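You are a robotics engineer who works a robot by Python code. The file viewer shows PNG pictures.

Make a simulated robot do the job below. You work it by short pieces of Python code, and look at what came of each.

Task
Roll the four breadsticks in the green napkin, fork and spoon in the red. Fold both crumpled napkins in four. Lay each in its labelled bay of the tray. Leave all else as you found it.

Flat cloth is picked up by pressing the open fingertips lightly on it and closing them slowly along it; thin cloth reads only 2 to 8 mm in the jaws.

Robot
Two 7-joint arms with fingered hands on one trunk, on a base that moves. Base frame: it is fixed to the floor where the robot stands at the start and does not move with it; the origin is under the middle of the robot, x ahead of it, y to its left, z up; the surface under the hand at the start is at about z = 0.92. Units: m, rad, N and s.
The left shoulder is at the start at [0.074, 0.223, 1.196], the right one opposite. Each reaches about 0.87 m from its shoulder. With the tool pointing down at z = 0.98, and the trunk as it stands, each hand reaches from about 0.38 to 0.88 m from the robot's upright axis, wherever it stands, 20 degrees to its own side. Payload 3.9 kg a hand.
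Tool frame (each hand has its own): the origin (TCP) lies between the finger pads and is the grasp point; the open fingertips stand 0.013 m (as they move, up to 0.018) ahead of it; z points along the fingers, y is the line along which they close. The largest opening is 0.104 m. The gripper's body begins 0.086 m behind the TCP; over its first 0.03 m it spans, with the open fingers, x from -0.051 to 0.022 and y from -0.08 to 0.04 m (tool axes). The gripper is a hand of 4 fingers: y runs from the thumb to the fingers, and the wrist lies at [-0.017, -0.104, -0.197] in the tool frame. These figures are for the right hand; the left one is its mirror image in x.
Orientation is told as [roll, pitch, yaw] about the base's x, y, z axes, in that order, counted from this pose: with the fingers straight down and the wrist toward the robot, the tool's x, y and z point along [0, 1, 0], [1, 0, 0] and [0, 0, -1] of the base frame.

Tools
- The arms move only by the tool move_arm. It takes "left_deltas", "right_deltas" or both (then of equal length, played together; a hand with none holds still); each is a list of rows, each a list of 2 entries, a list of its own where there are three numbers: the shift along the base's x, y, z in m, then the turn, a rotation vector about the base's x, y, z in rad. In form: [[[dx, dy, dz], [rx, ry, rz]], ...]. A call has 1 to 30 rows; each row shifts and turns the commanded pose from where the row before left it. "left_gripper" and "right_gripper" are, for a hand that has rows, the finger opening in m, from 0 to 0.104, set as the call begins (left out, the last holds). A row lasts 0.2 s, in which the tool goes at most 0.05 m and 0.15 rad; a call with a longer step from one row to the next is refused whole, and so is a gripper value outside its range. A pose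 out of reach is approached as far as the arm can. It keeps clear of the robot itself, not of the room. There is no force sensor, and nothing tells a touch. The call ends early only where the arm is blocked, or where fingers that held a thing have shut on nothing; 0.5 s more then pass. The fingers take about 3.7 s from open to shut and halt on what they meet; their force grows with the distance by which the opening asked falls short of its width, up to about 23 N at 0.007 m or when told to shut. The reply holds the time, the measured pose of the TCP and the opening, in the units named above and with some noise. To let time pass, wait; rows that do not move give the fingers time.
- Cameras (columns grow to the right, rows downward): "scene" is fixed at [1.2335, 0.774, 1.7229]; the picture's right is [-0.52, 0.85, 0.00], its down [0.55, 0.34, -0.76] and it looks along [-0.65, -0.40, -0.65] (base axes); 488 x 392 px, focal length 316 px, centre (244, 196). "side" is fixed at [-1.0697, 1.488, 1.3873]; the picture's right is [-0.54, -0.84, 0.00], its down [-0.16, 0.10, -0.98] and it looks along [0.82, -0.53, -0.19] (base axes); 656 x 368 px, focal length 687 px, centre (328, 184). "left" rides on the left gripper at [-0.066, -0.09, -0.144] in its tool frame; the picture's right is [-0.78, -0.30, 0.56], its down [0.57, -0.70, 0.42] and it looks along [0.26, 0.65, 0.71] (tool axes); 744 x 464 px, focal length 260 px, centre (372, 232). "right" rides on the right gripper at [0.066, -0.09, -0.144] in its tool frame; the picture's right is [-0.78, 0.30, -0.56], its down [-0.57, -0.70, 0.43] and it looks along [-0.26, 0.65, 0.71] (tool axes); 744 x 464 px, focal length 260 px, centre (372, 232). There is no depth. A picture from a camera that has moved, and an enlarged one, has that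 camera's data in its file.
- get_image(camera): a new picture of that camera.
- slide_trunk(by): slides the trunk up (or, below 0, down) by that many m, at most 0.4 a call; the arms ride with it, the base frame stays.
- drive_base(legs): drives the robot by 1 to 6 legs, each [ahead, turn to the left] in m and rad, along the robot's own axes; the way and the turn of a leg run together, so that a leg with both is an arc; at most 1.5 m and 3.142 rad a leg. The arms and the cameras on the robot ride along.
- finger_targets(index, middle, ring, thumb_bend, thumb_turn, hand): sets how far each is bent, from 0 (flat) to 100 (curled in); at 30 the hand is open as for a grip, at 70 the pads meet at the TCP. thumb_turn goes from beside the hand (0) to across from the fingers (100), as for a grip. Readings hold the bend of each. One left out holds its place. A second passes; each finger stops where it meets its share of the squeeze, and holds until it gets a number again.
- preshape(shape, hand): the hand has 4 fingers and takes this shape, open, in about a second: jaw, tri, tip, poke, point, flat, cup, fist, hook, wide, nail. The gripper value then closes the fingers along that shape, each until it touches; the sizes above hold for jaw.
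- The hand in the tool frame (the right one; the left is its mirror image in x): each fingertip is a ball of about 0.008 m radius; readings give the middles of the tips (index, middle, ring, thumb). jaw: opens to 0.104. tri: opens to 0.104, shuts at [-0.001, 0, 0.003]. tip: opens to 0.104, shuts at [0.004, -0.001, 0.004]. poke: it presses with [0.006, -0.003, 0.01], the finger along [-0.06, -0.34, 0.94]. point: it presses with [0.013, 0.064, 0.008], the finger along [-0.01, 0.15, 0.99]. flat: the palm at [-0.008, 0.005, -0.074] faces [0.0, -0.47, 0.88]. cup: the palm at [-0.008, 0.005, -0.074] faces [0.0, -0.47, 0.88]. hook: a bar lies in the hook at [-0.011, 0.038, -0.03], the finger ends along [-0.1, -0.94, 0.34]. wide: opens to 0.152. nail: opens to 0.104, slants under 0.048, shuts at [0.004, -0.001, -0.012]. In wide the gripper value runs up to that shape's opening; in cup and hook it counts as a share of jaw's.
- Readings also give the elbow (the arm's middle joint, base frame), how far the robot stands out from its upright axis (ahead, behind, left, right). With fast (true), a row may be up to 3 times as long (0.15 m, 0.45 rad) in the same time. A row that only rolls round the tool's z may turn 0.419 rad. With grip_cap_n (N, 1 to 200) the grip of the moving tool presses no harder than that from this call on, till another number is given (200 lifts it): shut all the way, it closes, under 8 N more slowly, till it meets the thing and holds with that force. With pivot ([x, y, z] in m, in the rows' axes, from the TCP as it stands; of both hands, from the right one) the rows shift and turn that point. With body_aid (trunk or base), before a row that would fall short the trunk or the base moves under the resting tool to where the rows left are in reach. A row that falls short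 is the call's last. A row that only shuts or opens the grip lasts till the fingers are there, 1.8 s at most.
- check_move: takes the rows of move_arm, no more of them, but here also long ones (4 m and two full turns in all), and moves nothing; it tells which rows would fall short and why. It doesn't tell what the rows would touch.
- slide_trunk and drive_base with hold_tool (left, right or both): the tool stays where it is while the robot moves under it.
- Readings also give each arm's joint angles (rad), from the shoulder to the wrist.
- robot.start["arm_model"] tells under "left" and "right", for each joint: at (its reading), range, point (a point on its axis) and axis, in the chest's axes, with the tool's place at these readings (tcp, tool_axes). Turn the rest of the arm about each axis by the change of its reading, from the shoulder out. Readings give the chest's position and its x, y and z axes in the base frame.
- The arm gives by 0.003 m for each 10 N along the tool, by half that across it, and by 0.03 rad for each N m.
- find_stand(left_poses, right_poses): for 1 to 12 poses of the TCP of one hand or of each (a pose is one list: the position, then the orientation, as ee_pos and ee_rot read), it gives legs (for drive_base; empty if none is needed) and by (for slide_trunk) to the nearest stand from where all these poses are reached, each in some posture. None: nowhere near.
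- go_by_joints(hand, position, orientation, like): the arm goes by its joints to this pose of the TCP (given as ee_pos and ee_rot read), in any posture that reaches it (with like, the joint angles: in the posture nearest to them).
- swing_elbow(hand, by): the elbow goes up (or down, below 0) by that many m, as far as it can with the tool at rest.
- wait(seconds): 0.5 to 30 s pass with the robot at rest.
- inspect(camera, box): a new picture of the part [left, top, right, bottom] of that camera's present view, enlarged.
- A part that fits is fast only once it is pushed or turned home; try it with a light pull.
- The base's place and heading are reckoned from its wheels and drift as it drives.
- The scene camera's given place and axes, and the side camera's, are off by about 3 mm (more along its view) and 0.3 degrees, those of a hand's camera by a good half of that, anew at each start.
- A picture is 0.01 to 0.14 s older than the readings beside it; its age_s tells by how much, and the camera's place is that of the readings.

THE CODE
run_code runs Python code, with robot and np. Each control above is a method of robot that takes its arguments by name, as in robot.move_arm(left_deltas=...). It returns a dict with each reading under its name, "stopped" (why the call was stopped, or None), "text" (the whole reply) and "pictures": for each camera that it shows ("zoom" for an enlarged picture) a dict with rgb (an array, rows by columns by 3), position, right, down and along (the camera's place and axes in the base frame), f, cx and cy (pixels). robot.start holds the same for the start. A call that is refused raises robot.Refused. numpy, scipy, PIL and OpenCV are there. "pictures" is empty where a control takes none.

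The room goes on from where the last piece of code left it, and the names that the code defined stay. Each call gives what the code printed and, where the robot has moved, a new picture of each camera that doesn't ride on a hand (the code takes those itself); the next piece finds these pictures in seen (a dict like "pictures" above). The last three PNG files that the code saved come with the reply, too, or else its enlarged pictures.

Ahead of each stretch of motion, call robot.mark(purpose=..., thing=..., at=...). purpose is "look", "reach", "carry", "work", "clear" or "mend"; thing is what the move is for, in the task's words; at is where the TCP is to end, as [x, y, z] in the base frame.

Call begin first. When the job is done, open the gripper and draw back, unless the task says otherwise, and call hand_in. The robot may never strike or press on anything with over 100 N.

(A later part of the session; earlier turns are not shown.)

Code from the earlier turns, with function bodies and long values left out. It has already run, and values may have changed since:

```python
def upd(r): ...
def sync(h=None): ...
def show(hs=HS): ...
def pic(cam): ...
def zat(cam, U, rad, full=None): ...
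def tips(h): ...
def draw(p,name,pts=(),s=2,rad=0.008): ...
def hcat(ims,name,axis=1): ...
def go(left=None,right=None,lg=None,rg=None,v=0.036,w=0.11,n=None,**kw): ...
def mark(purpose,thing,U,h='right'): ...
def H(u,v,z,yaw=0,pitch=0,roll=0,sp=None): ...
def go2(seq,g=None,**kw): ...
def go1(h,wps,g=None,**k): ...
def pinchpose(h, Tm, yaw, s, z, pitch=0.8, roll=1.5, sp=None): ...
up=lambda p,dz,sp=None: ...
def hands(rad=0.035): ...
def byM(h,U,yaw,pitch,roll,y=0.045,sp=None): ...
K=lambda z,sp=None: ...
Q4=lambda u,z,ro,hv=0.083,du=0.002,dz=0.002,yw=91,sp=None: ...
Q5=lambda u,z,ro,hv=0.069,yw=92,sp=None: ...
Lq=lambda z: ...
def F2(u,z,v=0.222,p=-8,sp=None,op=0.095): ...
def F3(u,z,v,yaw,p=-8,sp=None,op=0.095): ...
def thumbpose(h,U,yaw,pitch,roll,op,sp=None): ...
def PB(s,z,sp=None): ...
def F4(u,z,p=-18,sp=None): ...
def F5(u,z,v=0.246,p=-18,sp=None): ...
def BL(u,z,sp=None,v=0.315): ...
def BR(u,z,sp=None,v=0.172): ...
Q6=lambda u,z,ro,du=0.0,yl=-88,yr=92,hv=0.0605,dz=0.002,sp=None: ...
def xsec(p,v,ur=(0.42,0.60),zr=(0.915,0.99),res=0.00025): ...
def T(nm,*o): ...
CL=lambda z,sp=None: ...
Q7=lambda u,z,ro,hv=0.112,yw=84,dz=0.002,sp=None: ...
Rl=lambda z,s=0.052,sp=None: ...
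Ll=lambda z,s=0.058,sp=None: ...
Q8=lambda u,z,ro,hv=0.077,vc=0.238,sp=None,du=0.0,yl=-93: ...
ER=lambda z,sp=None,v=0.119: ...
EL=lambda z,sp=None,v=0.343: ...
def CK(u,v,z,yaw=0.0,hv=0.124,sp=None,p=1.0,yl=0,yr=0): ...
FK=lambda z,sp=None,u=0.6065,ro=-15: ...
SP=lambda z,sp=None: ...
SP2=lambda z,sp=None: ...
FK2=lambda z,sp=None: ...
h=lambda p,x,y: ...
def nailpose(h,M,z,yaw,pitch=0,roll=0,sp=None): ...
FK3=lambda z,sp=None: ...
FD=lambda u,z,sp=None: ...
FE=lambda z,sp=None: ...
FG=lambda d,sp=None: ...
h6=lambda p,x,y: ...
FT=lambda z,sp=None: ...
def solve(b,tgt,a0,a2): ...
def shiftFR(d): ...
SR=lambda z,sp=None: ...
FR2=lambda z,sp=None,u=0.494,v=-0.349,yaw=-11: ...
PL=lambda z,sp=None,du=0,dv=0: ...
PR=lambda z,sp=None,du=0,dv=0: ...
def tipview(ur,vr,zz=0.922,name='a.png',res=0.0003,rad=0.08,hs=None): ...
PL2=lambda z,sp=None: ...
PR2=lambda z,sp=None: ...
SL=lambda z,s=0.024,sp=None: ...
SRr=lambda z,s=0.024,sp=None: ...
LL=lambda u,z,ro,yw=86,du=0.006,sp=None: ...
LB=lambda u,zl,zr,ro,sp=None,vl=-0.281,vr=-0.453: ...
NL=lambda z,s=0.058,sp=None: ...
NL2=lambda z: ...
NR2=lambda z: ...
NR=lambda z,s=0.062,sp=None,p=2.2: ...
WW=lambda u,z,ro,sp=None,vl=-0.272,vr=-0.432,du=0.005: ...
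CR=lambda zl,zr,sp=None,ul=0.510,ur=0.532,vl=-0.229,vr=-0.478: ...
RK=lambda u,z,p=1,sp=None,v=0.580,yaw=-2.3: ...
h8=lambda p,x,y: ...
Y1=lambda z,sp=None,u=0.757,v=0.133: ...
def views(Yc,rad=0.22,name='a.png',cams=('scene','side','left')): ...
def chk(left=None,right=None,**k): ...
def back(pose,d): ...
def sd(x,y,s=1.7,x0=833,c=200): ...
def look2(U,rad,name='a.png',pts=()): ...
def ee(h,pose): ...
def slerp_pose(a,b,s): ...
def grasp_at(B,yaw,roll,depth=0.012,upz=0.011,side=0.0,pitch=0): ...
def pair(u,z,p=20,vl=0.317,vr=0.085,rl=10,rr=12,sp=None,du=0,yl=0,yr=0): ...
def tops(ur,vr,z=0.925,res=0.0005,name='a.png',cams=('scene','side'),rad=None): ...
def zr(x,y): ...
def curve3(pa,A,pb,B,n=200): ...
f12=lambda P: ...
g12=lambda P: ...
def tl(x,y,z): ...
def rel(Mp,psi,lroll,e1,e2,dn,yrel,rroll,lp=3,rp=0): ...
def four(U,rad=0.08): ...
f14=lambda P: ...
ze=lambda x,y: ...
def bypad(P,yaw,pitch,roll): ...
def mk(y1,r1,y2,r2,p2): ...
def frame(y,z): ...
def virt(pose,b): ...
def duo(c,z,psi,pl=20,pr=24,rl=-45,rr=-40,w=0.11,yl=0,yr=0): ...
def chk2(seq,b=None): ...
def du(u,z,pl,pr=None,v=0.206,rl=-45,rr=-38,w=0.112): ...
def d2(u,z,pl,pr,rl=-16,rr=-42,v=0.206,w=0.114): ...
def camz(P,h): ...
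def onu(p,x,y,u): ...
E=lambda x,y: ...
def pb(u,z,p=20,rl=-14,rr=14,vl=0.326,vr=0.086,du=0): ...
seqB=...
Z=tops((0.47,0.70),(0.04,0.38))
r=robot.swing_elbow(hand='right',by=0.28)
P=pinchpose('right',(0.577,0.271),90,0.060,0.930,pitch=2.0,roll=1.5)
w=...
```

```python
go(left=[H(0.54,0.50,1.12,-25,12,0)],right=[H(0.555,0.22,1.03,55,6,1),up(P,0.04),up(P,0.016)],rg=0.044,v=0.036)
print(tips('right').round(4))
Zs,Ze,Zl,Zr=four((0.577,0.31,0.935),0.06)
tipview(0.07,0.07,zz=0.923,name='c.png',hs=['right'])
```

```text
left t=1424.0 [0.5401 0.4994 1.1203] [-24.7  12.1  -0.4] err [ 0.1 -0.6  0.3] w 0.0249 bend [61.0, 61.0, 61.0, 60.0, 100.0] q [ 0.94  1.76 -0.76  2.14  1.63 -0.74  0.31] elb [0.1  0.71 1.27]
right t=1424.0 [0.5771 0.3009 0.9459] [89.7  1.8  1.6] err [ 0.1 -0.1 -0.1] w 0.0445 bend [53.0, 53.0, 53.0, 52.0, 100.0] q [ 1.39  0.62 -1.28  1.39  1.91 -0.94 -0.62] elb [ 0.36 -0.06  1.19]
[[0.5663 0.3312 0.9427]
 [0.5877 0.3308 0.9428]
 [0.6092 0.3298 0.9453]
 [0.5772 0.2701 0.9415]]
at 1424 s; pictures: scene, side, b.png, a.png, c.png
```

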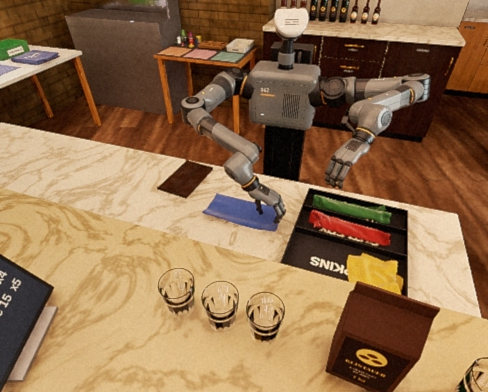

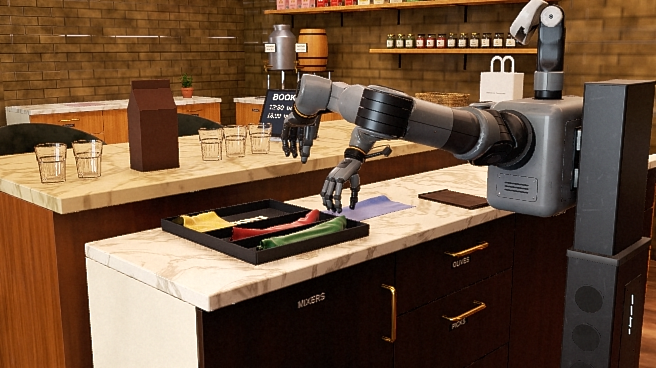

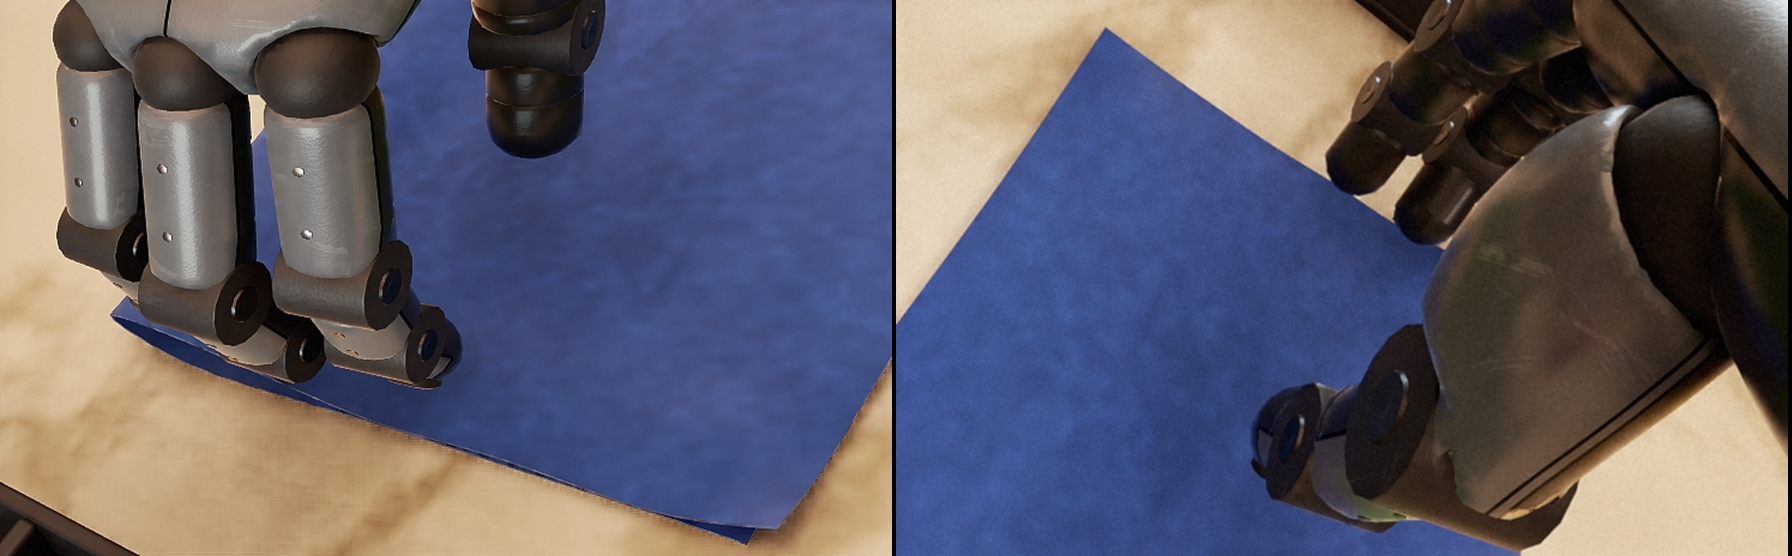

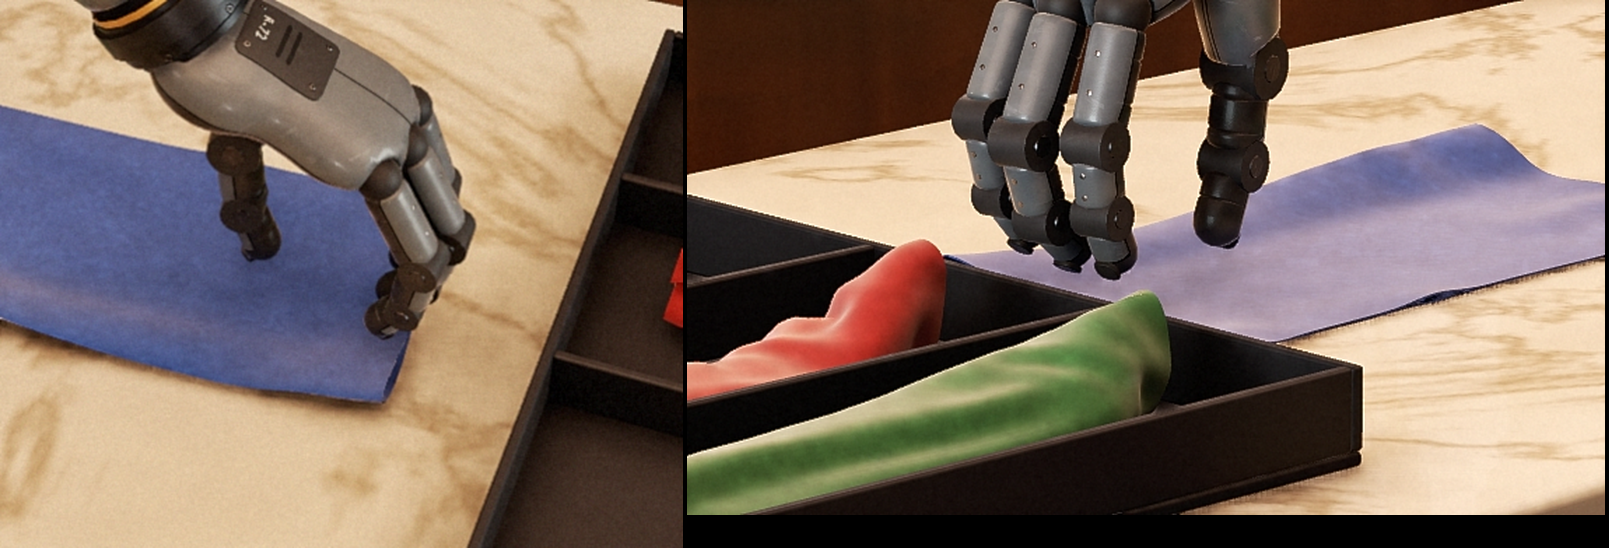

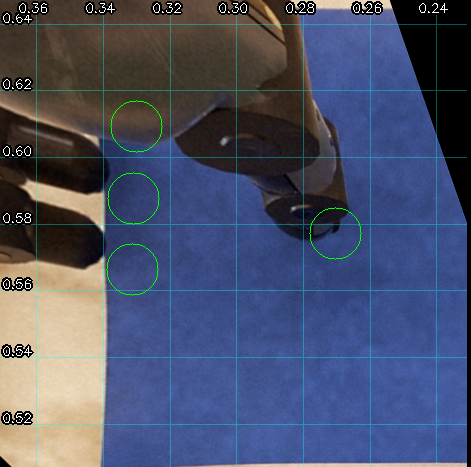

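```python
P=pinchpose('right',(0.577,0.268),90,0.060,0.9305,pitch=1.5,roll=1.5)
go1('right',[up(P,0.006),P],v=0.012)
go1('right',[P],g=0.0,n=9,grip_cap_n=20)
Zl=zat('left',np.array([0.577,0.30,0.94]),0.07); i1=draw(Zl,None,[],1.15)
mark('work','blue napkin',(0.577,0.16,0.95),'right')
go1('right',[H(0.577,0.293,0.958,90,4,1)],v=0.014)
Zs,Ze,Zl,Zr=four((0.577,0.29,0.945),0.07)
hcat([i1,draw(Zl,None,[],1.15)],'b.png')
```

```text
right t=1424.7 [0.5771 0.2978 0.9328] [89.6  1.3  1.4] err [ 0.1 -0.2  2.3] w 0.0446 bend [53.0, 53.0, 53.0, 52.0, 100.0] q [ 1.38  0.61 -1.29  1.39  1.89 -0.92 -0.62] elb [ 0.36 -0.06  1.18]
right t=1428.9 [0.5771 0.2986 0.9338] [89.6  1.5  1.2] err [0.1 0.6 3.3] w 0.0 bend [71.0, 71.0, 72.0, 70.0, 100.0] q [ 1.38  0.61 -1.29  1.39  1.89 -0.92 -0.62] elb [ 0.36 -0.06  1.18]
right t=1429.8 [0.577  0.2926 0.9585] [89.6  3.9  1.1] err [ 0.  -0.4  0.5] w 0.0 bend [71.0, 71.0, 72.0, 70.0, 100.0] q [ 1.38  0.67 -1.26  1.44  1.92 -0.92 -0.63] elb [ 0.36 -0.08  1.19]
at 1430 s; pictures: scene, side, a.png, b.png
```

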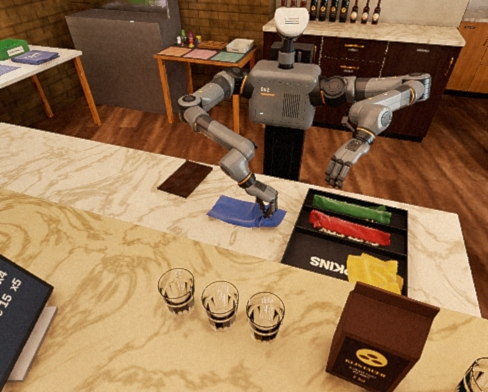

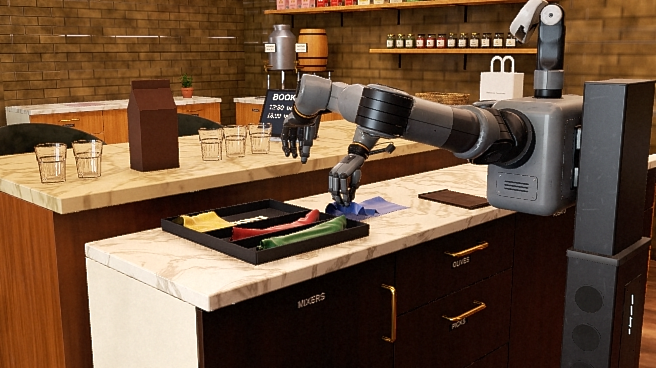

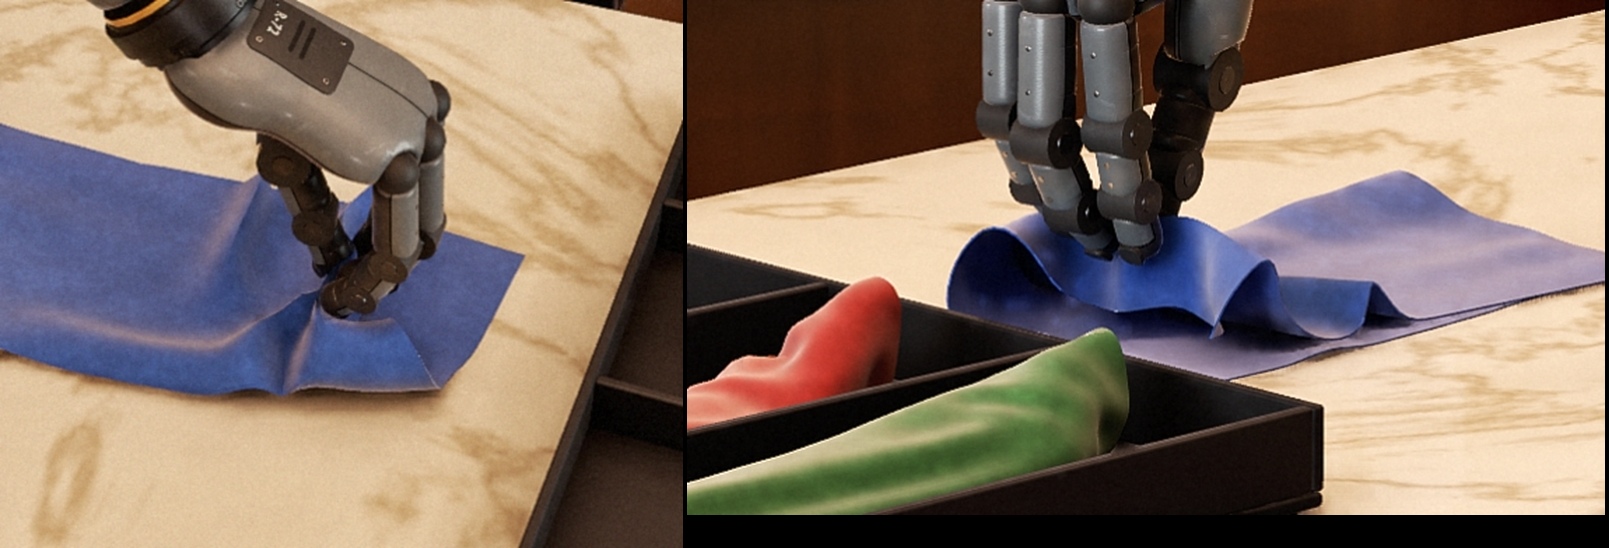

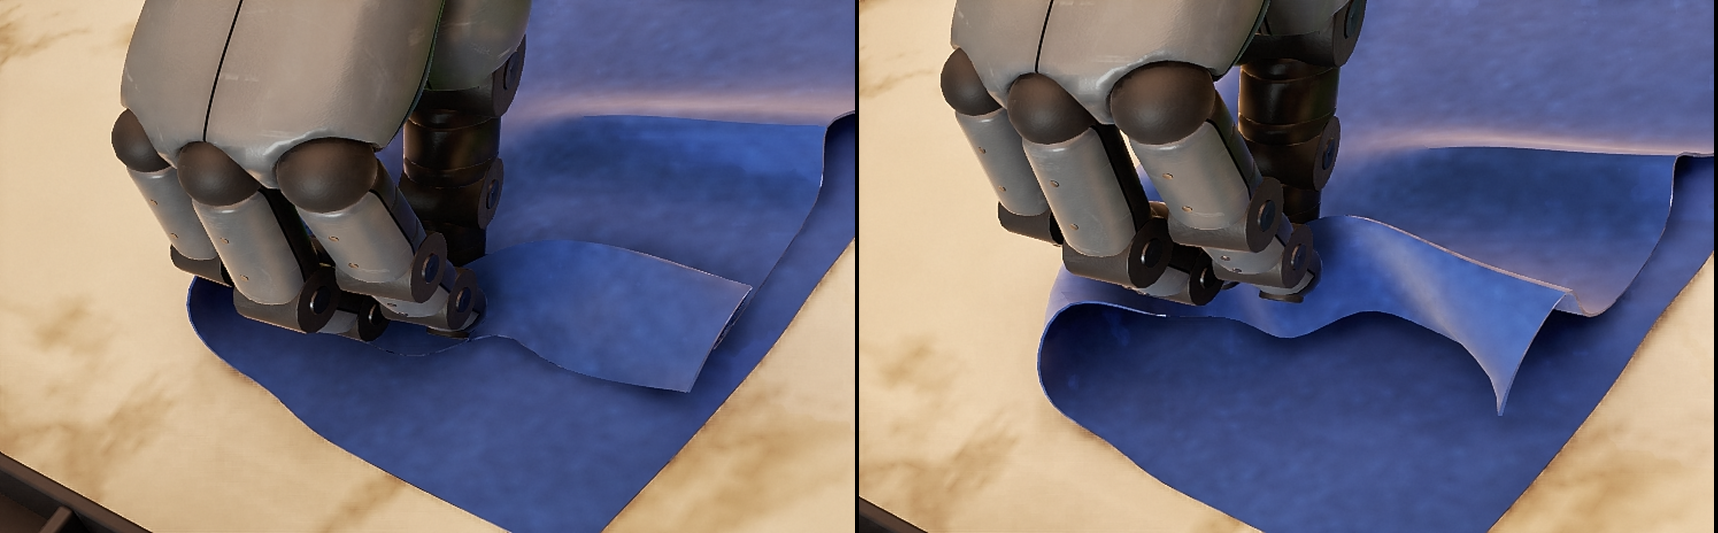

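```python
mark('mend','blue napkin',(0.577,0.30,0.935),'right')
P2=(tuple(np.array(P[0])+[0,0.002,0.002]),P[1])
go1('right',[up(P2,0.008),P2],v=0.014)
go1('right',[P2],g=0.046,n=8)
go1('right',[up(P2,0.03),H(0.585,0.28,1.02,60,6,-5)],v=0.03)
Z=tops((0.47,0.70),(0.04,0.40))
hcat([draw(zat('left',np.array([0.577,0.30,0.94]),0.09),None,[],1.2),draw(pic('right'),None,[],1.2)],'b.png')
```

```text
right t=1430.9 [0.5768 0.2999 0.9343] [90.   1.5  1.6] err [-0.2 -0.1  1.8] w 0.0 bend [71.0, 71.0, 72.0, 70.0, 100.0] q [ 1.37  0.6  -1.28  1.37  1.89 -0.93 -0.64] elb [ 0.36 -0.06  1.18]
right t=1433.8 [0.5768 0.3    0.9335] [90.1  1.4  1.7] err [-0.2  0.   1. ] w 0.0454 bend [52.0, 52.0, 53.0, 53.0, 100.0] q [ 1.37  0.6  -1.28  1.37  1.89 -0.93 -0.64] elb [ 0.36 -0.06  1.18]
right t=1435.5 [0.5847 0.2799 1.0207] [59.8  6.1 -5. ] err [-0.3 -0.1  0.7] w 0.0446 bend [52.0, 52.0, 53.0, 55.0, 100.0] q [ 1.55  0.9  -1.48  1.84  1.3  -0.67  0.42] elb [ 0.34 -0.12  1.25]
at 1435 s; pictures: scene, side, a.png, b.png
```

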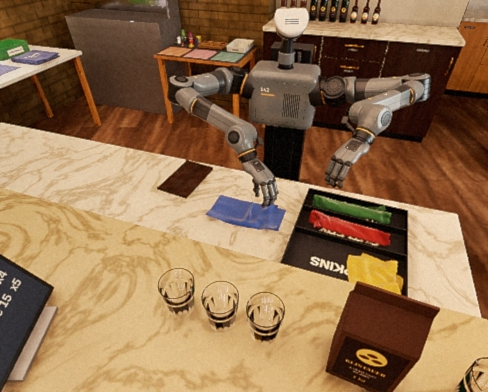

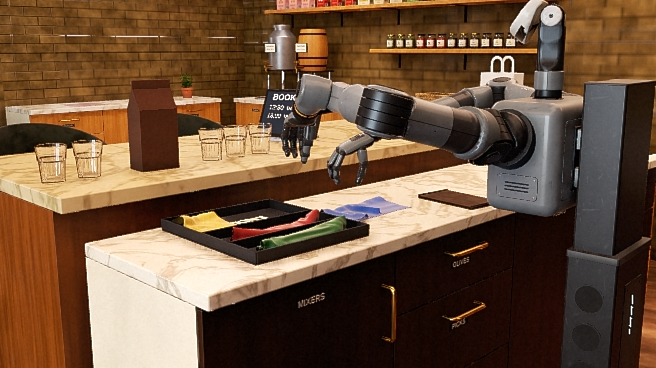

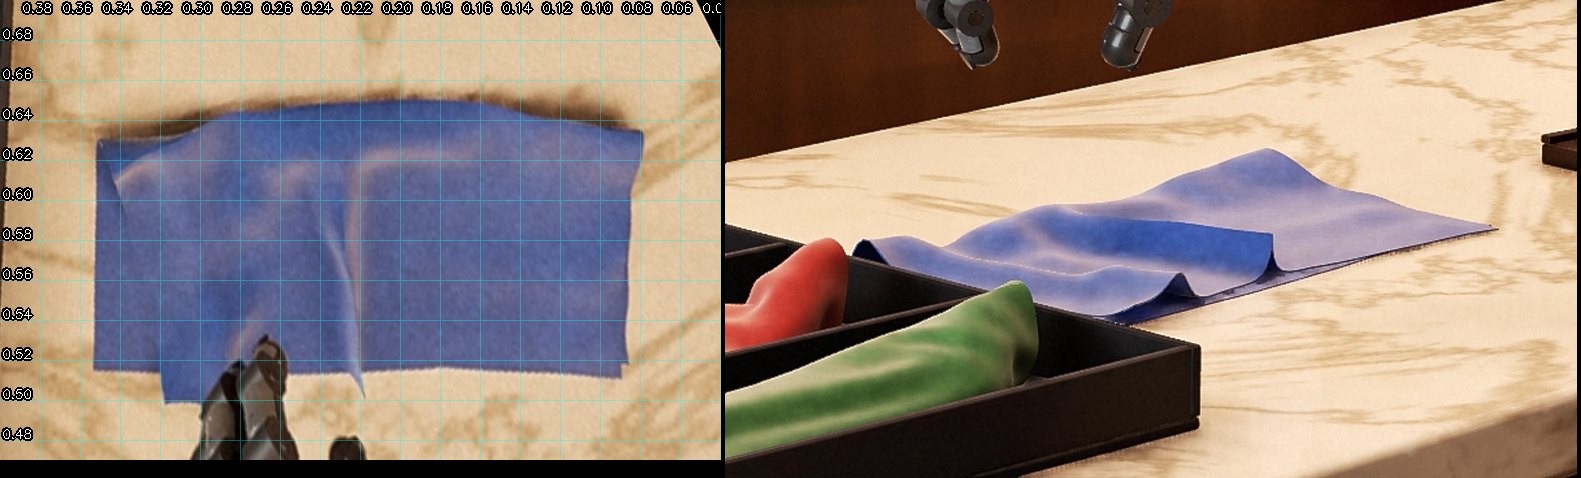

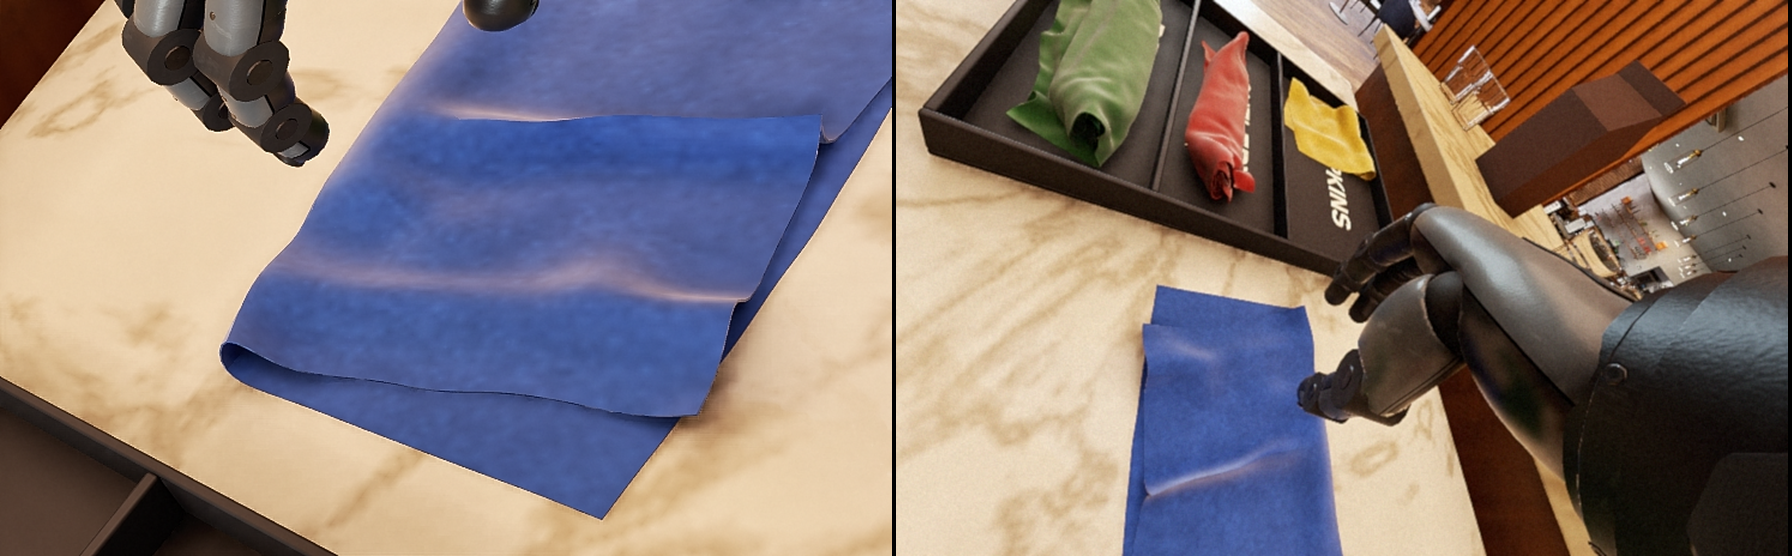

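```python
Zs=Z['scene']; Ze=Z['side']
P=pinchpose('left',(0.606,0.104),0,0.058,0.9305,pitch=0.8,roll=1.5)
wr=[H(0.57,0.15,1.07,35,10,15),H(0.55,-0.02,1.09,10,8,45),H(0.56,-0.10,1.08,0,0,70)]
wl=[H(0.58,0.36,1.09,-18,10,0),H(0.62,0.18,1.03,-5,4,-1),up(P,0.05),up(P,0.024)]
print(chk(left=wl+[P],right=wr+[wr[-1]],v=0.048,w=0.145)[:300])
mark('reach','blue napkin',P[0],'left')
go(left=wl,right=wr,lg=0.042,rg=0.035,v=0.036)
print(tips('left').round(4))
Zs,Ze,Zl,Zr=four((0.62,0.10,0.94),0.06)
```

```text
every row is in reach
left fingertips at the last pose, as now bent (base frame): [[0.609, 0.238, 0.932], [0.604, 0.257, 0.932], [0.6, 0.277, 0.935], [0.567, 0.237, 0.933]]
right fingertips at the last pose, as now bent (base frame): [[0.579, 0.037, 1.092], [0.579, 0.029, 1.072], [0.583, 0.019, 1.05
left t=1440.5 [0.635  0.1044 0.955 ] [ 0.2  0.9 -1.5] err [-0.   0.4  0.5] w 0.0414 bend [54.0, 54.0, 54.0, 55.0, 100.0] q [ 1.36  0.28 -1.3   1.3   0.74 -1.27  1.36] elb [0.34 0.43 1.15]
right t=1440.5 [ 0.5594 -0.1005  1.0796] [-0.3 -0.  70.1] err [-0.6 -0.5 -0.4] w 0.0361 bend [56.0, 57.0, 56.0, 56.0, 100.0] q [ 0.1   0.89  0.36  1.8   1.85 -1.14  0.55] elb [ 0.12 -0.23  1.02]
[[0.664  0.0957 0.9511]
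 [0.6643 0.1151 0.9516]
 [0.6633 0.1366 0.9544]
 [0.6052 0.1048 0.9518]]
at 1440 s; pictures: scene, side, b.png, a.png
```

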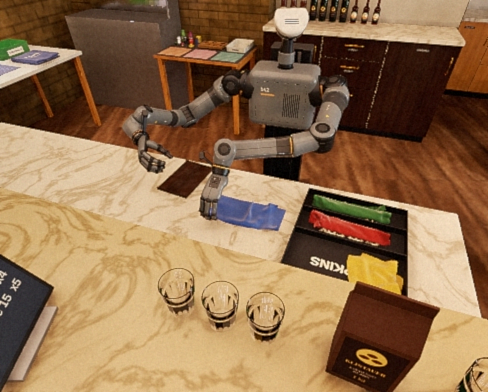

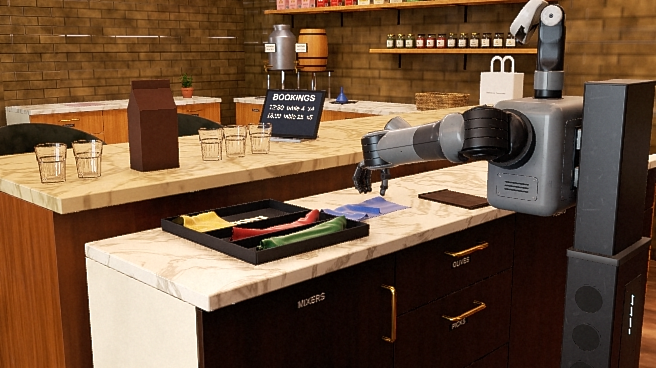

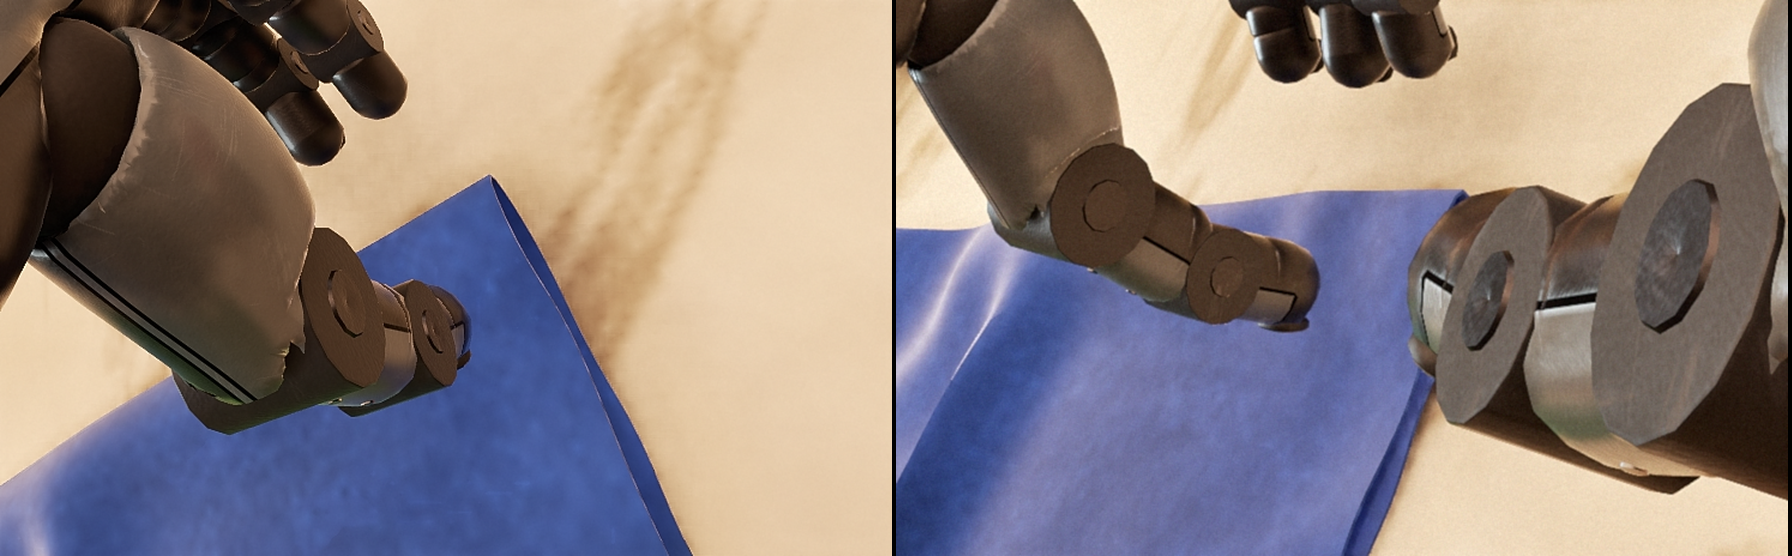

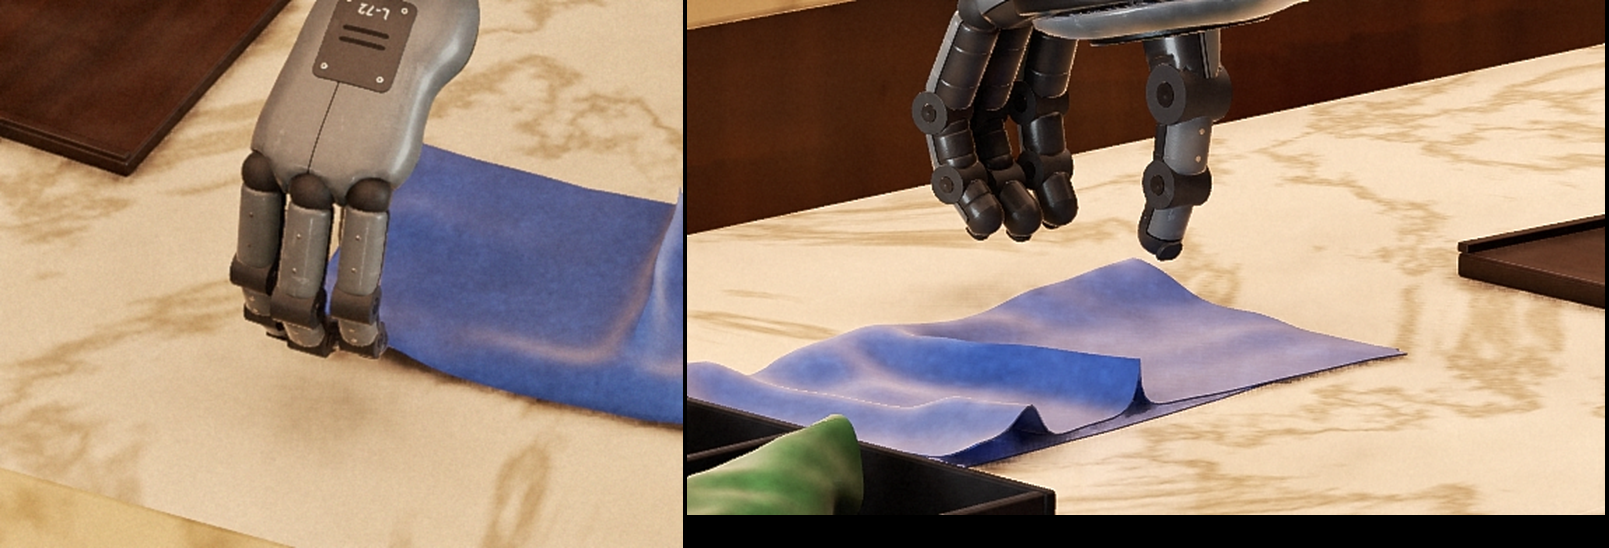

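```python
P=pinchpose('left',(0.606,0.106),0,0.058,0.9305,pitch=1.2,roll=1.5)
go1('left',[up(P,0.008),P],v=0.014)
go1('left',[P],g=0.0,n=8,grip_cap_n=20)
Ze=zat('side',np.array([0.58,0.12,0.95]),0.06); i1=draw(Ze,None,[],1.3)
mark('work','blue napkin',(0.625,0.16,1.09),'left')
go1('left',[H(0.63,0.108,0.96,0,2,-4),H(0.615,0.125,1.03,0,5,-14)],v=0.022)
Ze=zat('side',np.array([0.58,0.14,0.98]),0.09); hcat([i1,draw(Ze,None,[],1.3)],'a.png')
Zs=zat('scene',np.array([0.58,0.17,0.98]),0.14); hcat([draw(Zs,None,[],1.4),draw(pic('right'),None,[],1.2)],'b.png')
```

```text
left t=1441.2 [0.6345 0.1059 0.9322] [ 0.2  0.9 -1.5] err [-0.5 -0.1  1.7] w 0.0416 bend [54.0, 54.0, 54.0, 54.0, 100.0] q [ 1.33  0.26 -1.32  1.28  0.71 -1.24  1.37] elb [0.34 0.43 1.14]
left t=1445.2 [0.6347 0.1058 0.9333] [ 0.2  0.9 -1.5] err [-0.3 -0.2  2.8] w 0.0 bend [70.0, 71.0, 72.0, 70.0, 100.0] q [ 1.33  0.27 -1.32  1.28  0.71 -1.24  1.37] elb [0.34 0.43 1.14]
left t=1446.7 [0.6149 0.125  1.0306] [  0.1   5.1 -14.1] err [-0.1  0.   0.6] w 0.0 bend [70.0, 71.0, 72.0, 70.0, 100.0] q [ 1.29  0.52 -1.15  1.65  0.71 -1.25  1.46] elb [0.33 0.5  1.16]
at 1447 s; pictures: scene, side, a.png, b.png
```

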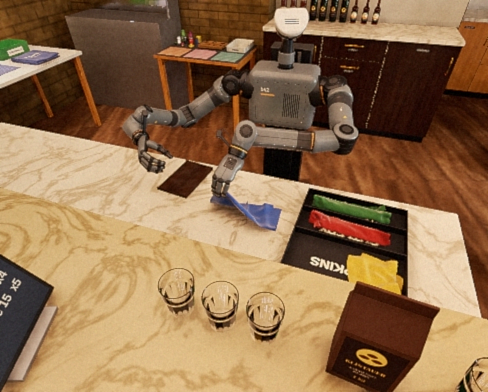

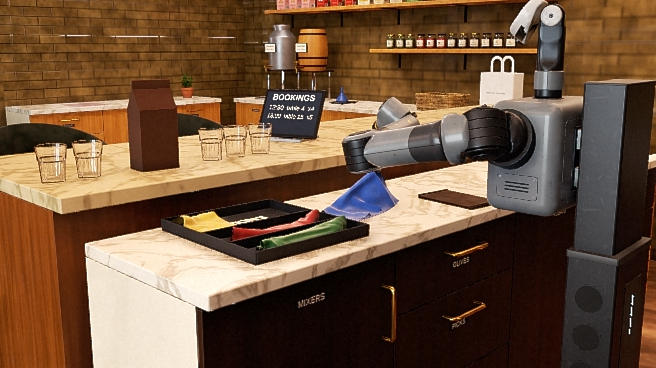

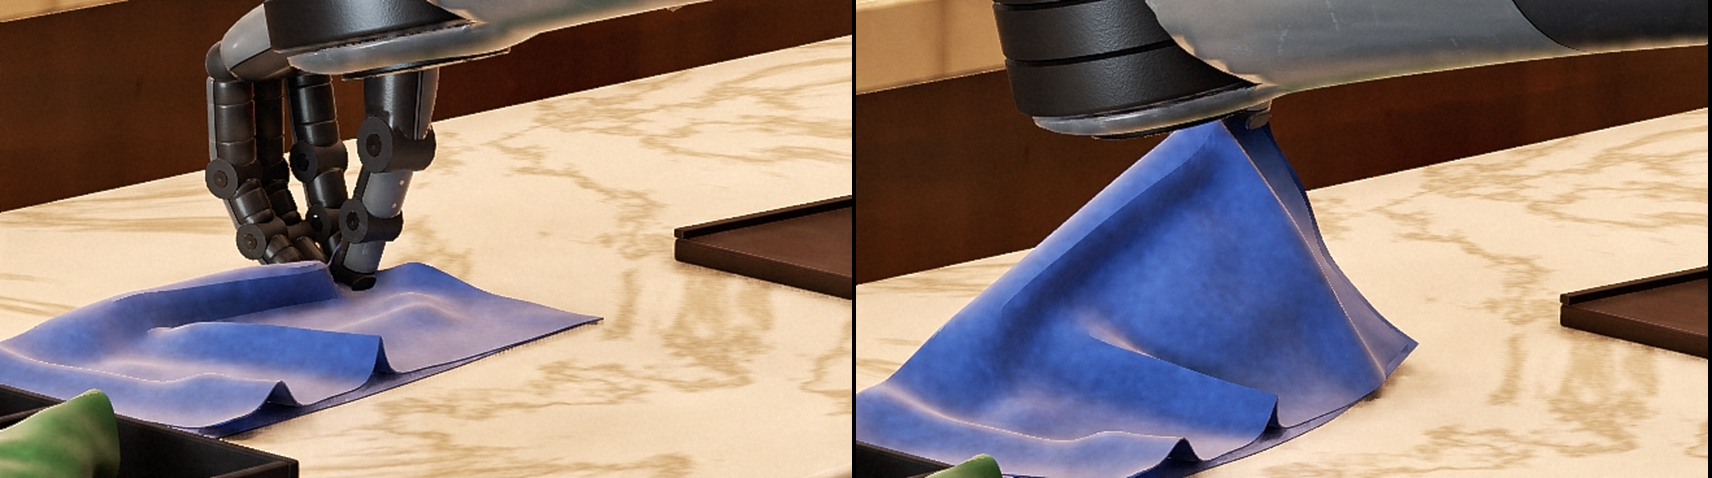

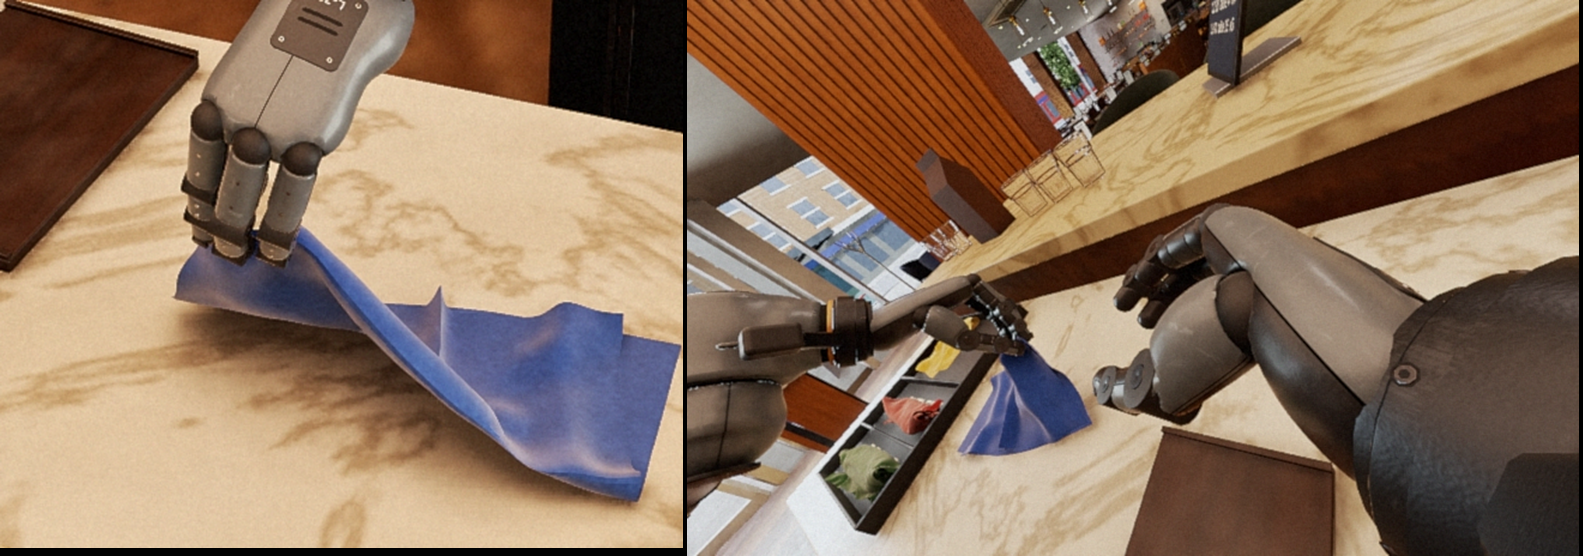

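```python
go(left=[H(0.612,0.14,1.07,0,7,-22),H(0.61,0.155,1.105,0,8,-28)],right=[H(0.565,-0.045,1.05,0,0,72)],v=0.022)
Zs,Ze,Zl,Zr=four((0.585,0.11,1.03),0.07)
```

```text
left t=1448.9 [0.6097 0.1555 1.1067] [  0.1   8.  -28.2] err [-0.3  0.5  1.7] w 0.0 bend [70.0, 71.0, 72.0, 70.0, 100.0] q [ 1.2   0.7  -0.97  1.84  0.77 -1.13  1.48] elb [0.31 0.56 1.16]
right t=1448.9 [ 0.5643 -0.0456  1.0502] [-0.2 -0.2 71.9] err [-0.7 -0.6  0.2] w 0.0361 bend [56.0, 57.0, 56.0, 56.0, 100.0] q [ 0.08  0.81  0.24  1.89  1.76 -1.02  0.58] elb [ 0.12 -0.22  1.01]
at 1449 s; pictures: scene, side, b.png, a.png
```

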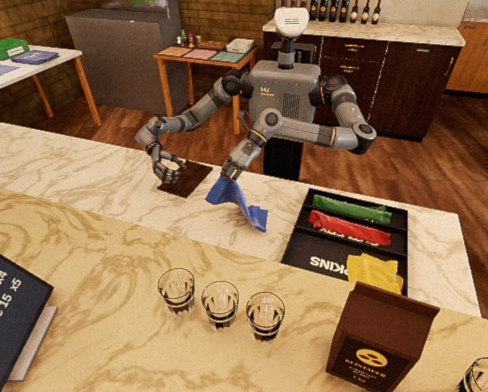

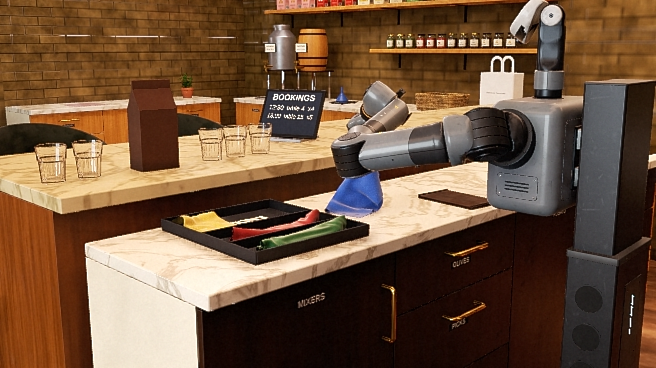

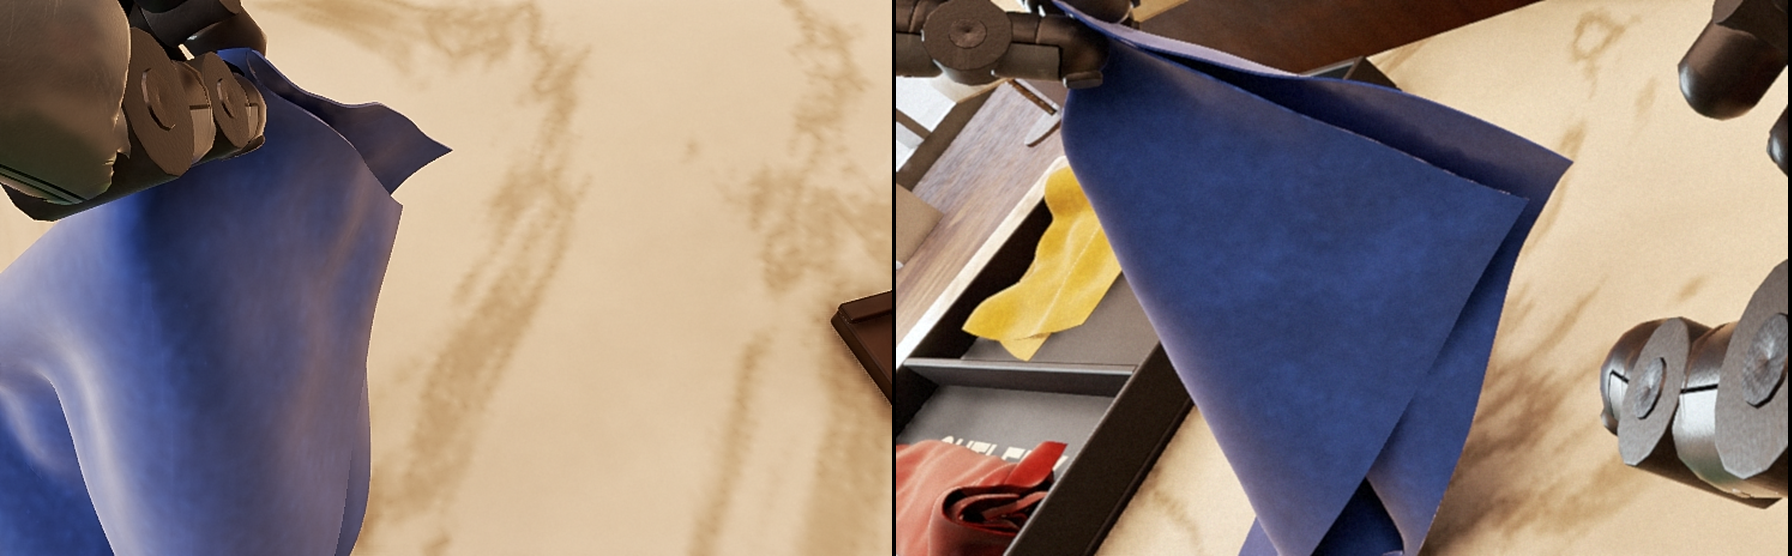

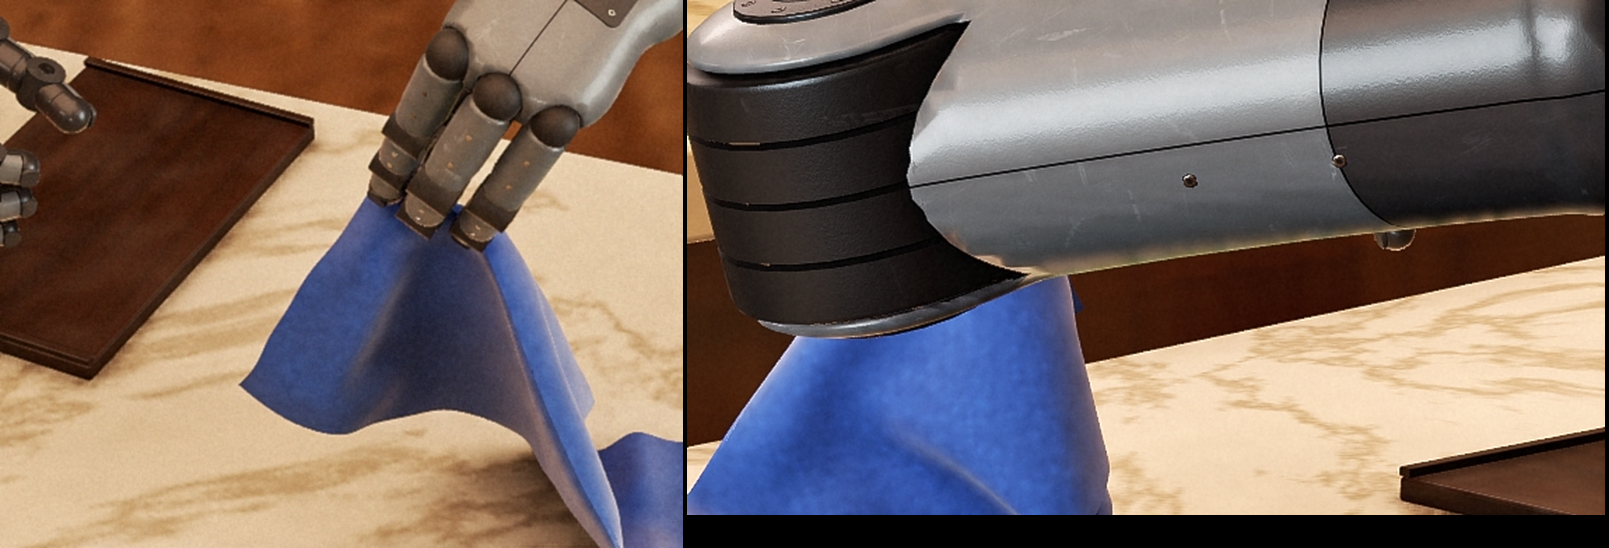

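```python
A1=T('near corner',(Zl,402/1.2,206/1.2),(Zr,*zr(1527,198)))
A2=T('far corner',(Zl,452/1.2,150/1.2),(Zr,*zr(1574,162)),(Zs,240/1.4,385/1.4))
T('far corner l+r',(Zl,452/1.2,150/1.2),(Zr,*zr(1574,162)));T('far corner s+r',(Zs,240/1.4,385/1.4),(Zr,*zr(1574,162)))
L=lambda pts:[(x/1.2,y/1.2) for x,y in pts]
print('near short',curve3(Zr,[zr(1480,183),zr(1420,160),zr(1340,132)],Zl,L([(402,206),(388,193),(362,160),(340,135),(300,108),(262,85)])).round(4))
print('near long',curve3(Zr,[zr(1497,250),zr(1455,322),zr(1405,405)],Zl,L([(402,206),(385,275),(368,360),(360,440),(340,556)])).round(4))
print('far short',curve3(Zr,[zr(1520,136),zr(1460,112),zr(1400,92)],Zs,[(240/1.4,385/1.4),(268/1.4,345/1.4),(295/1.4,295/1.4),(330/1.4,248/1.4),(365/1.4,200/1.4)]).round(4))
print('far long',curve3(Zr,[zr(1545,205),zr(1517,255),zr(1495,340)],Zs,[(240/1.4,385/1.4),(270/1.4,412/1.4),(305/1.4,430/1.4),(340/1.4,434/1.4),(385/1.4,421/1.4),(430/1.4,409/1.4)]).round(4))
print(tips('left').round(4))
```

```text
near corner [0.6281 0.1019 0.9955] [4.2 4.2]
far corner [0.6352 0.0813 1.0007] [2.3 2.8 1.1]
far corner l+r [0.6352 0.0806 1.0009] [2.5 2.5]
far corner s+r [0.6373 0.0823 1.0017] [1.3 1.3]
near short [[0.6305 0.1099 1.0083 0.    ]
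 [0.6264 0.1148 1.0257 0.    ]
 [0.6208 0.1213 1.0471 0.    ]]
near long [[0.6174 0.1085 0.9939 0.    ]
 [0.5999 0.1232 0.9864 0.0001]
 [0.5786 0.1378 0.9796 0.    ]]
far short [[0.6385 0.0907 1.0151 0.    ]
 [0.6368 0.0994 1.0302 0.0001]
 [0.633  0.1063 1.0453 0.    ]]
far long [[0.6371 0.1064 0.9876 0.    ]
 [0.6276 0.1221 0.9784 0.0001]
 [0.6058 0.1294 0.9674 0.0001]]
[[0.6138 0.1478 1.1079]
 [0.6138 0.1623 1.0983]
 [0.6111 0.1808 1.0935]
 [0.6014 0.1546 1.1026]]
at 1449 s; pictures: none, as the robot has not moved
```

```python
mark('reach','blue napkin',(0.622,0.111,1.003),'right')
r=robot.swing_elbow(hand='right',by=0.12); upd(r); sync()
G=bypad(np.array([0.622,0.114,1.003]),-5,0,78)
print(chk(right=[back(G,0.05),G])[:200])
go1('right',[back(G,0.06),back(G,0.02),G],g=0.046,v=0.022)
print(tips('right').round(4))
Zs,Ze,Zl,Zr=four((0.622,0.105,1.005),0.045)
```

```text
every row is in reach
right fingertips at the last pose, as now bent (base frame): [[0.589, 0.251, 1.016], [0.589, 0.247, 0.997], [0.591, 0.239, 0.977], [0.538, 0.241, 1.008]]
right t=1452.9 [0.6212 0.1103 1.0038] [-4.7 -0.  78. ] err [-0.5 -0.3  0.1] w 0.0452 bend [53.0, 52.0, 53.0, 53.0, 100.0] q [ 0.61  1.21 -0.79  1.88  2.07 -0.09  0.64] elb [ 0.21 -0.25  1.12]
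[[0.6516 0.114  1.0132]
 [0.6521 0.1094 0.9926]
 [0.6506 0.1009 0.9727]
 [0.5894 0.1168 1.0032]]
at 1453 s; pictures: scene, side, b.png, a.png
```

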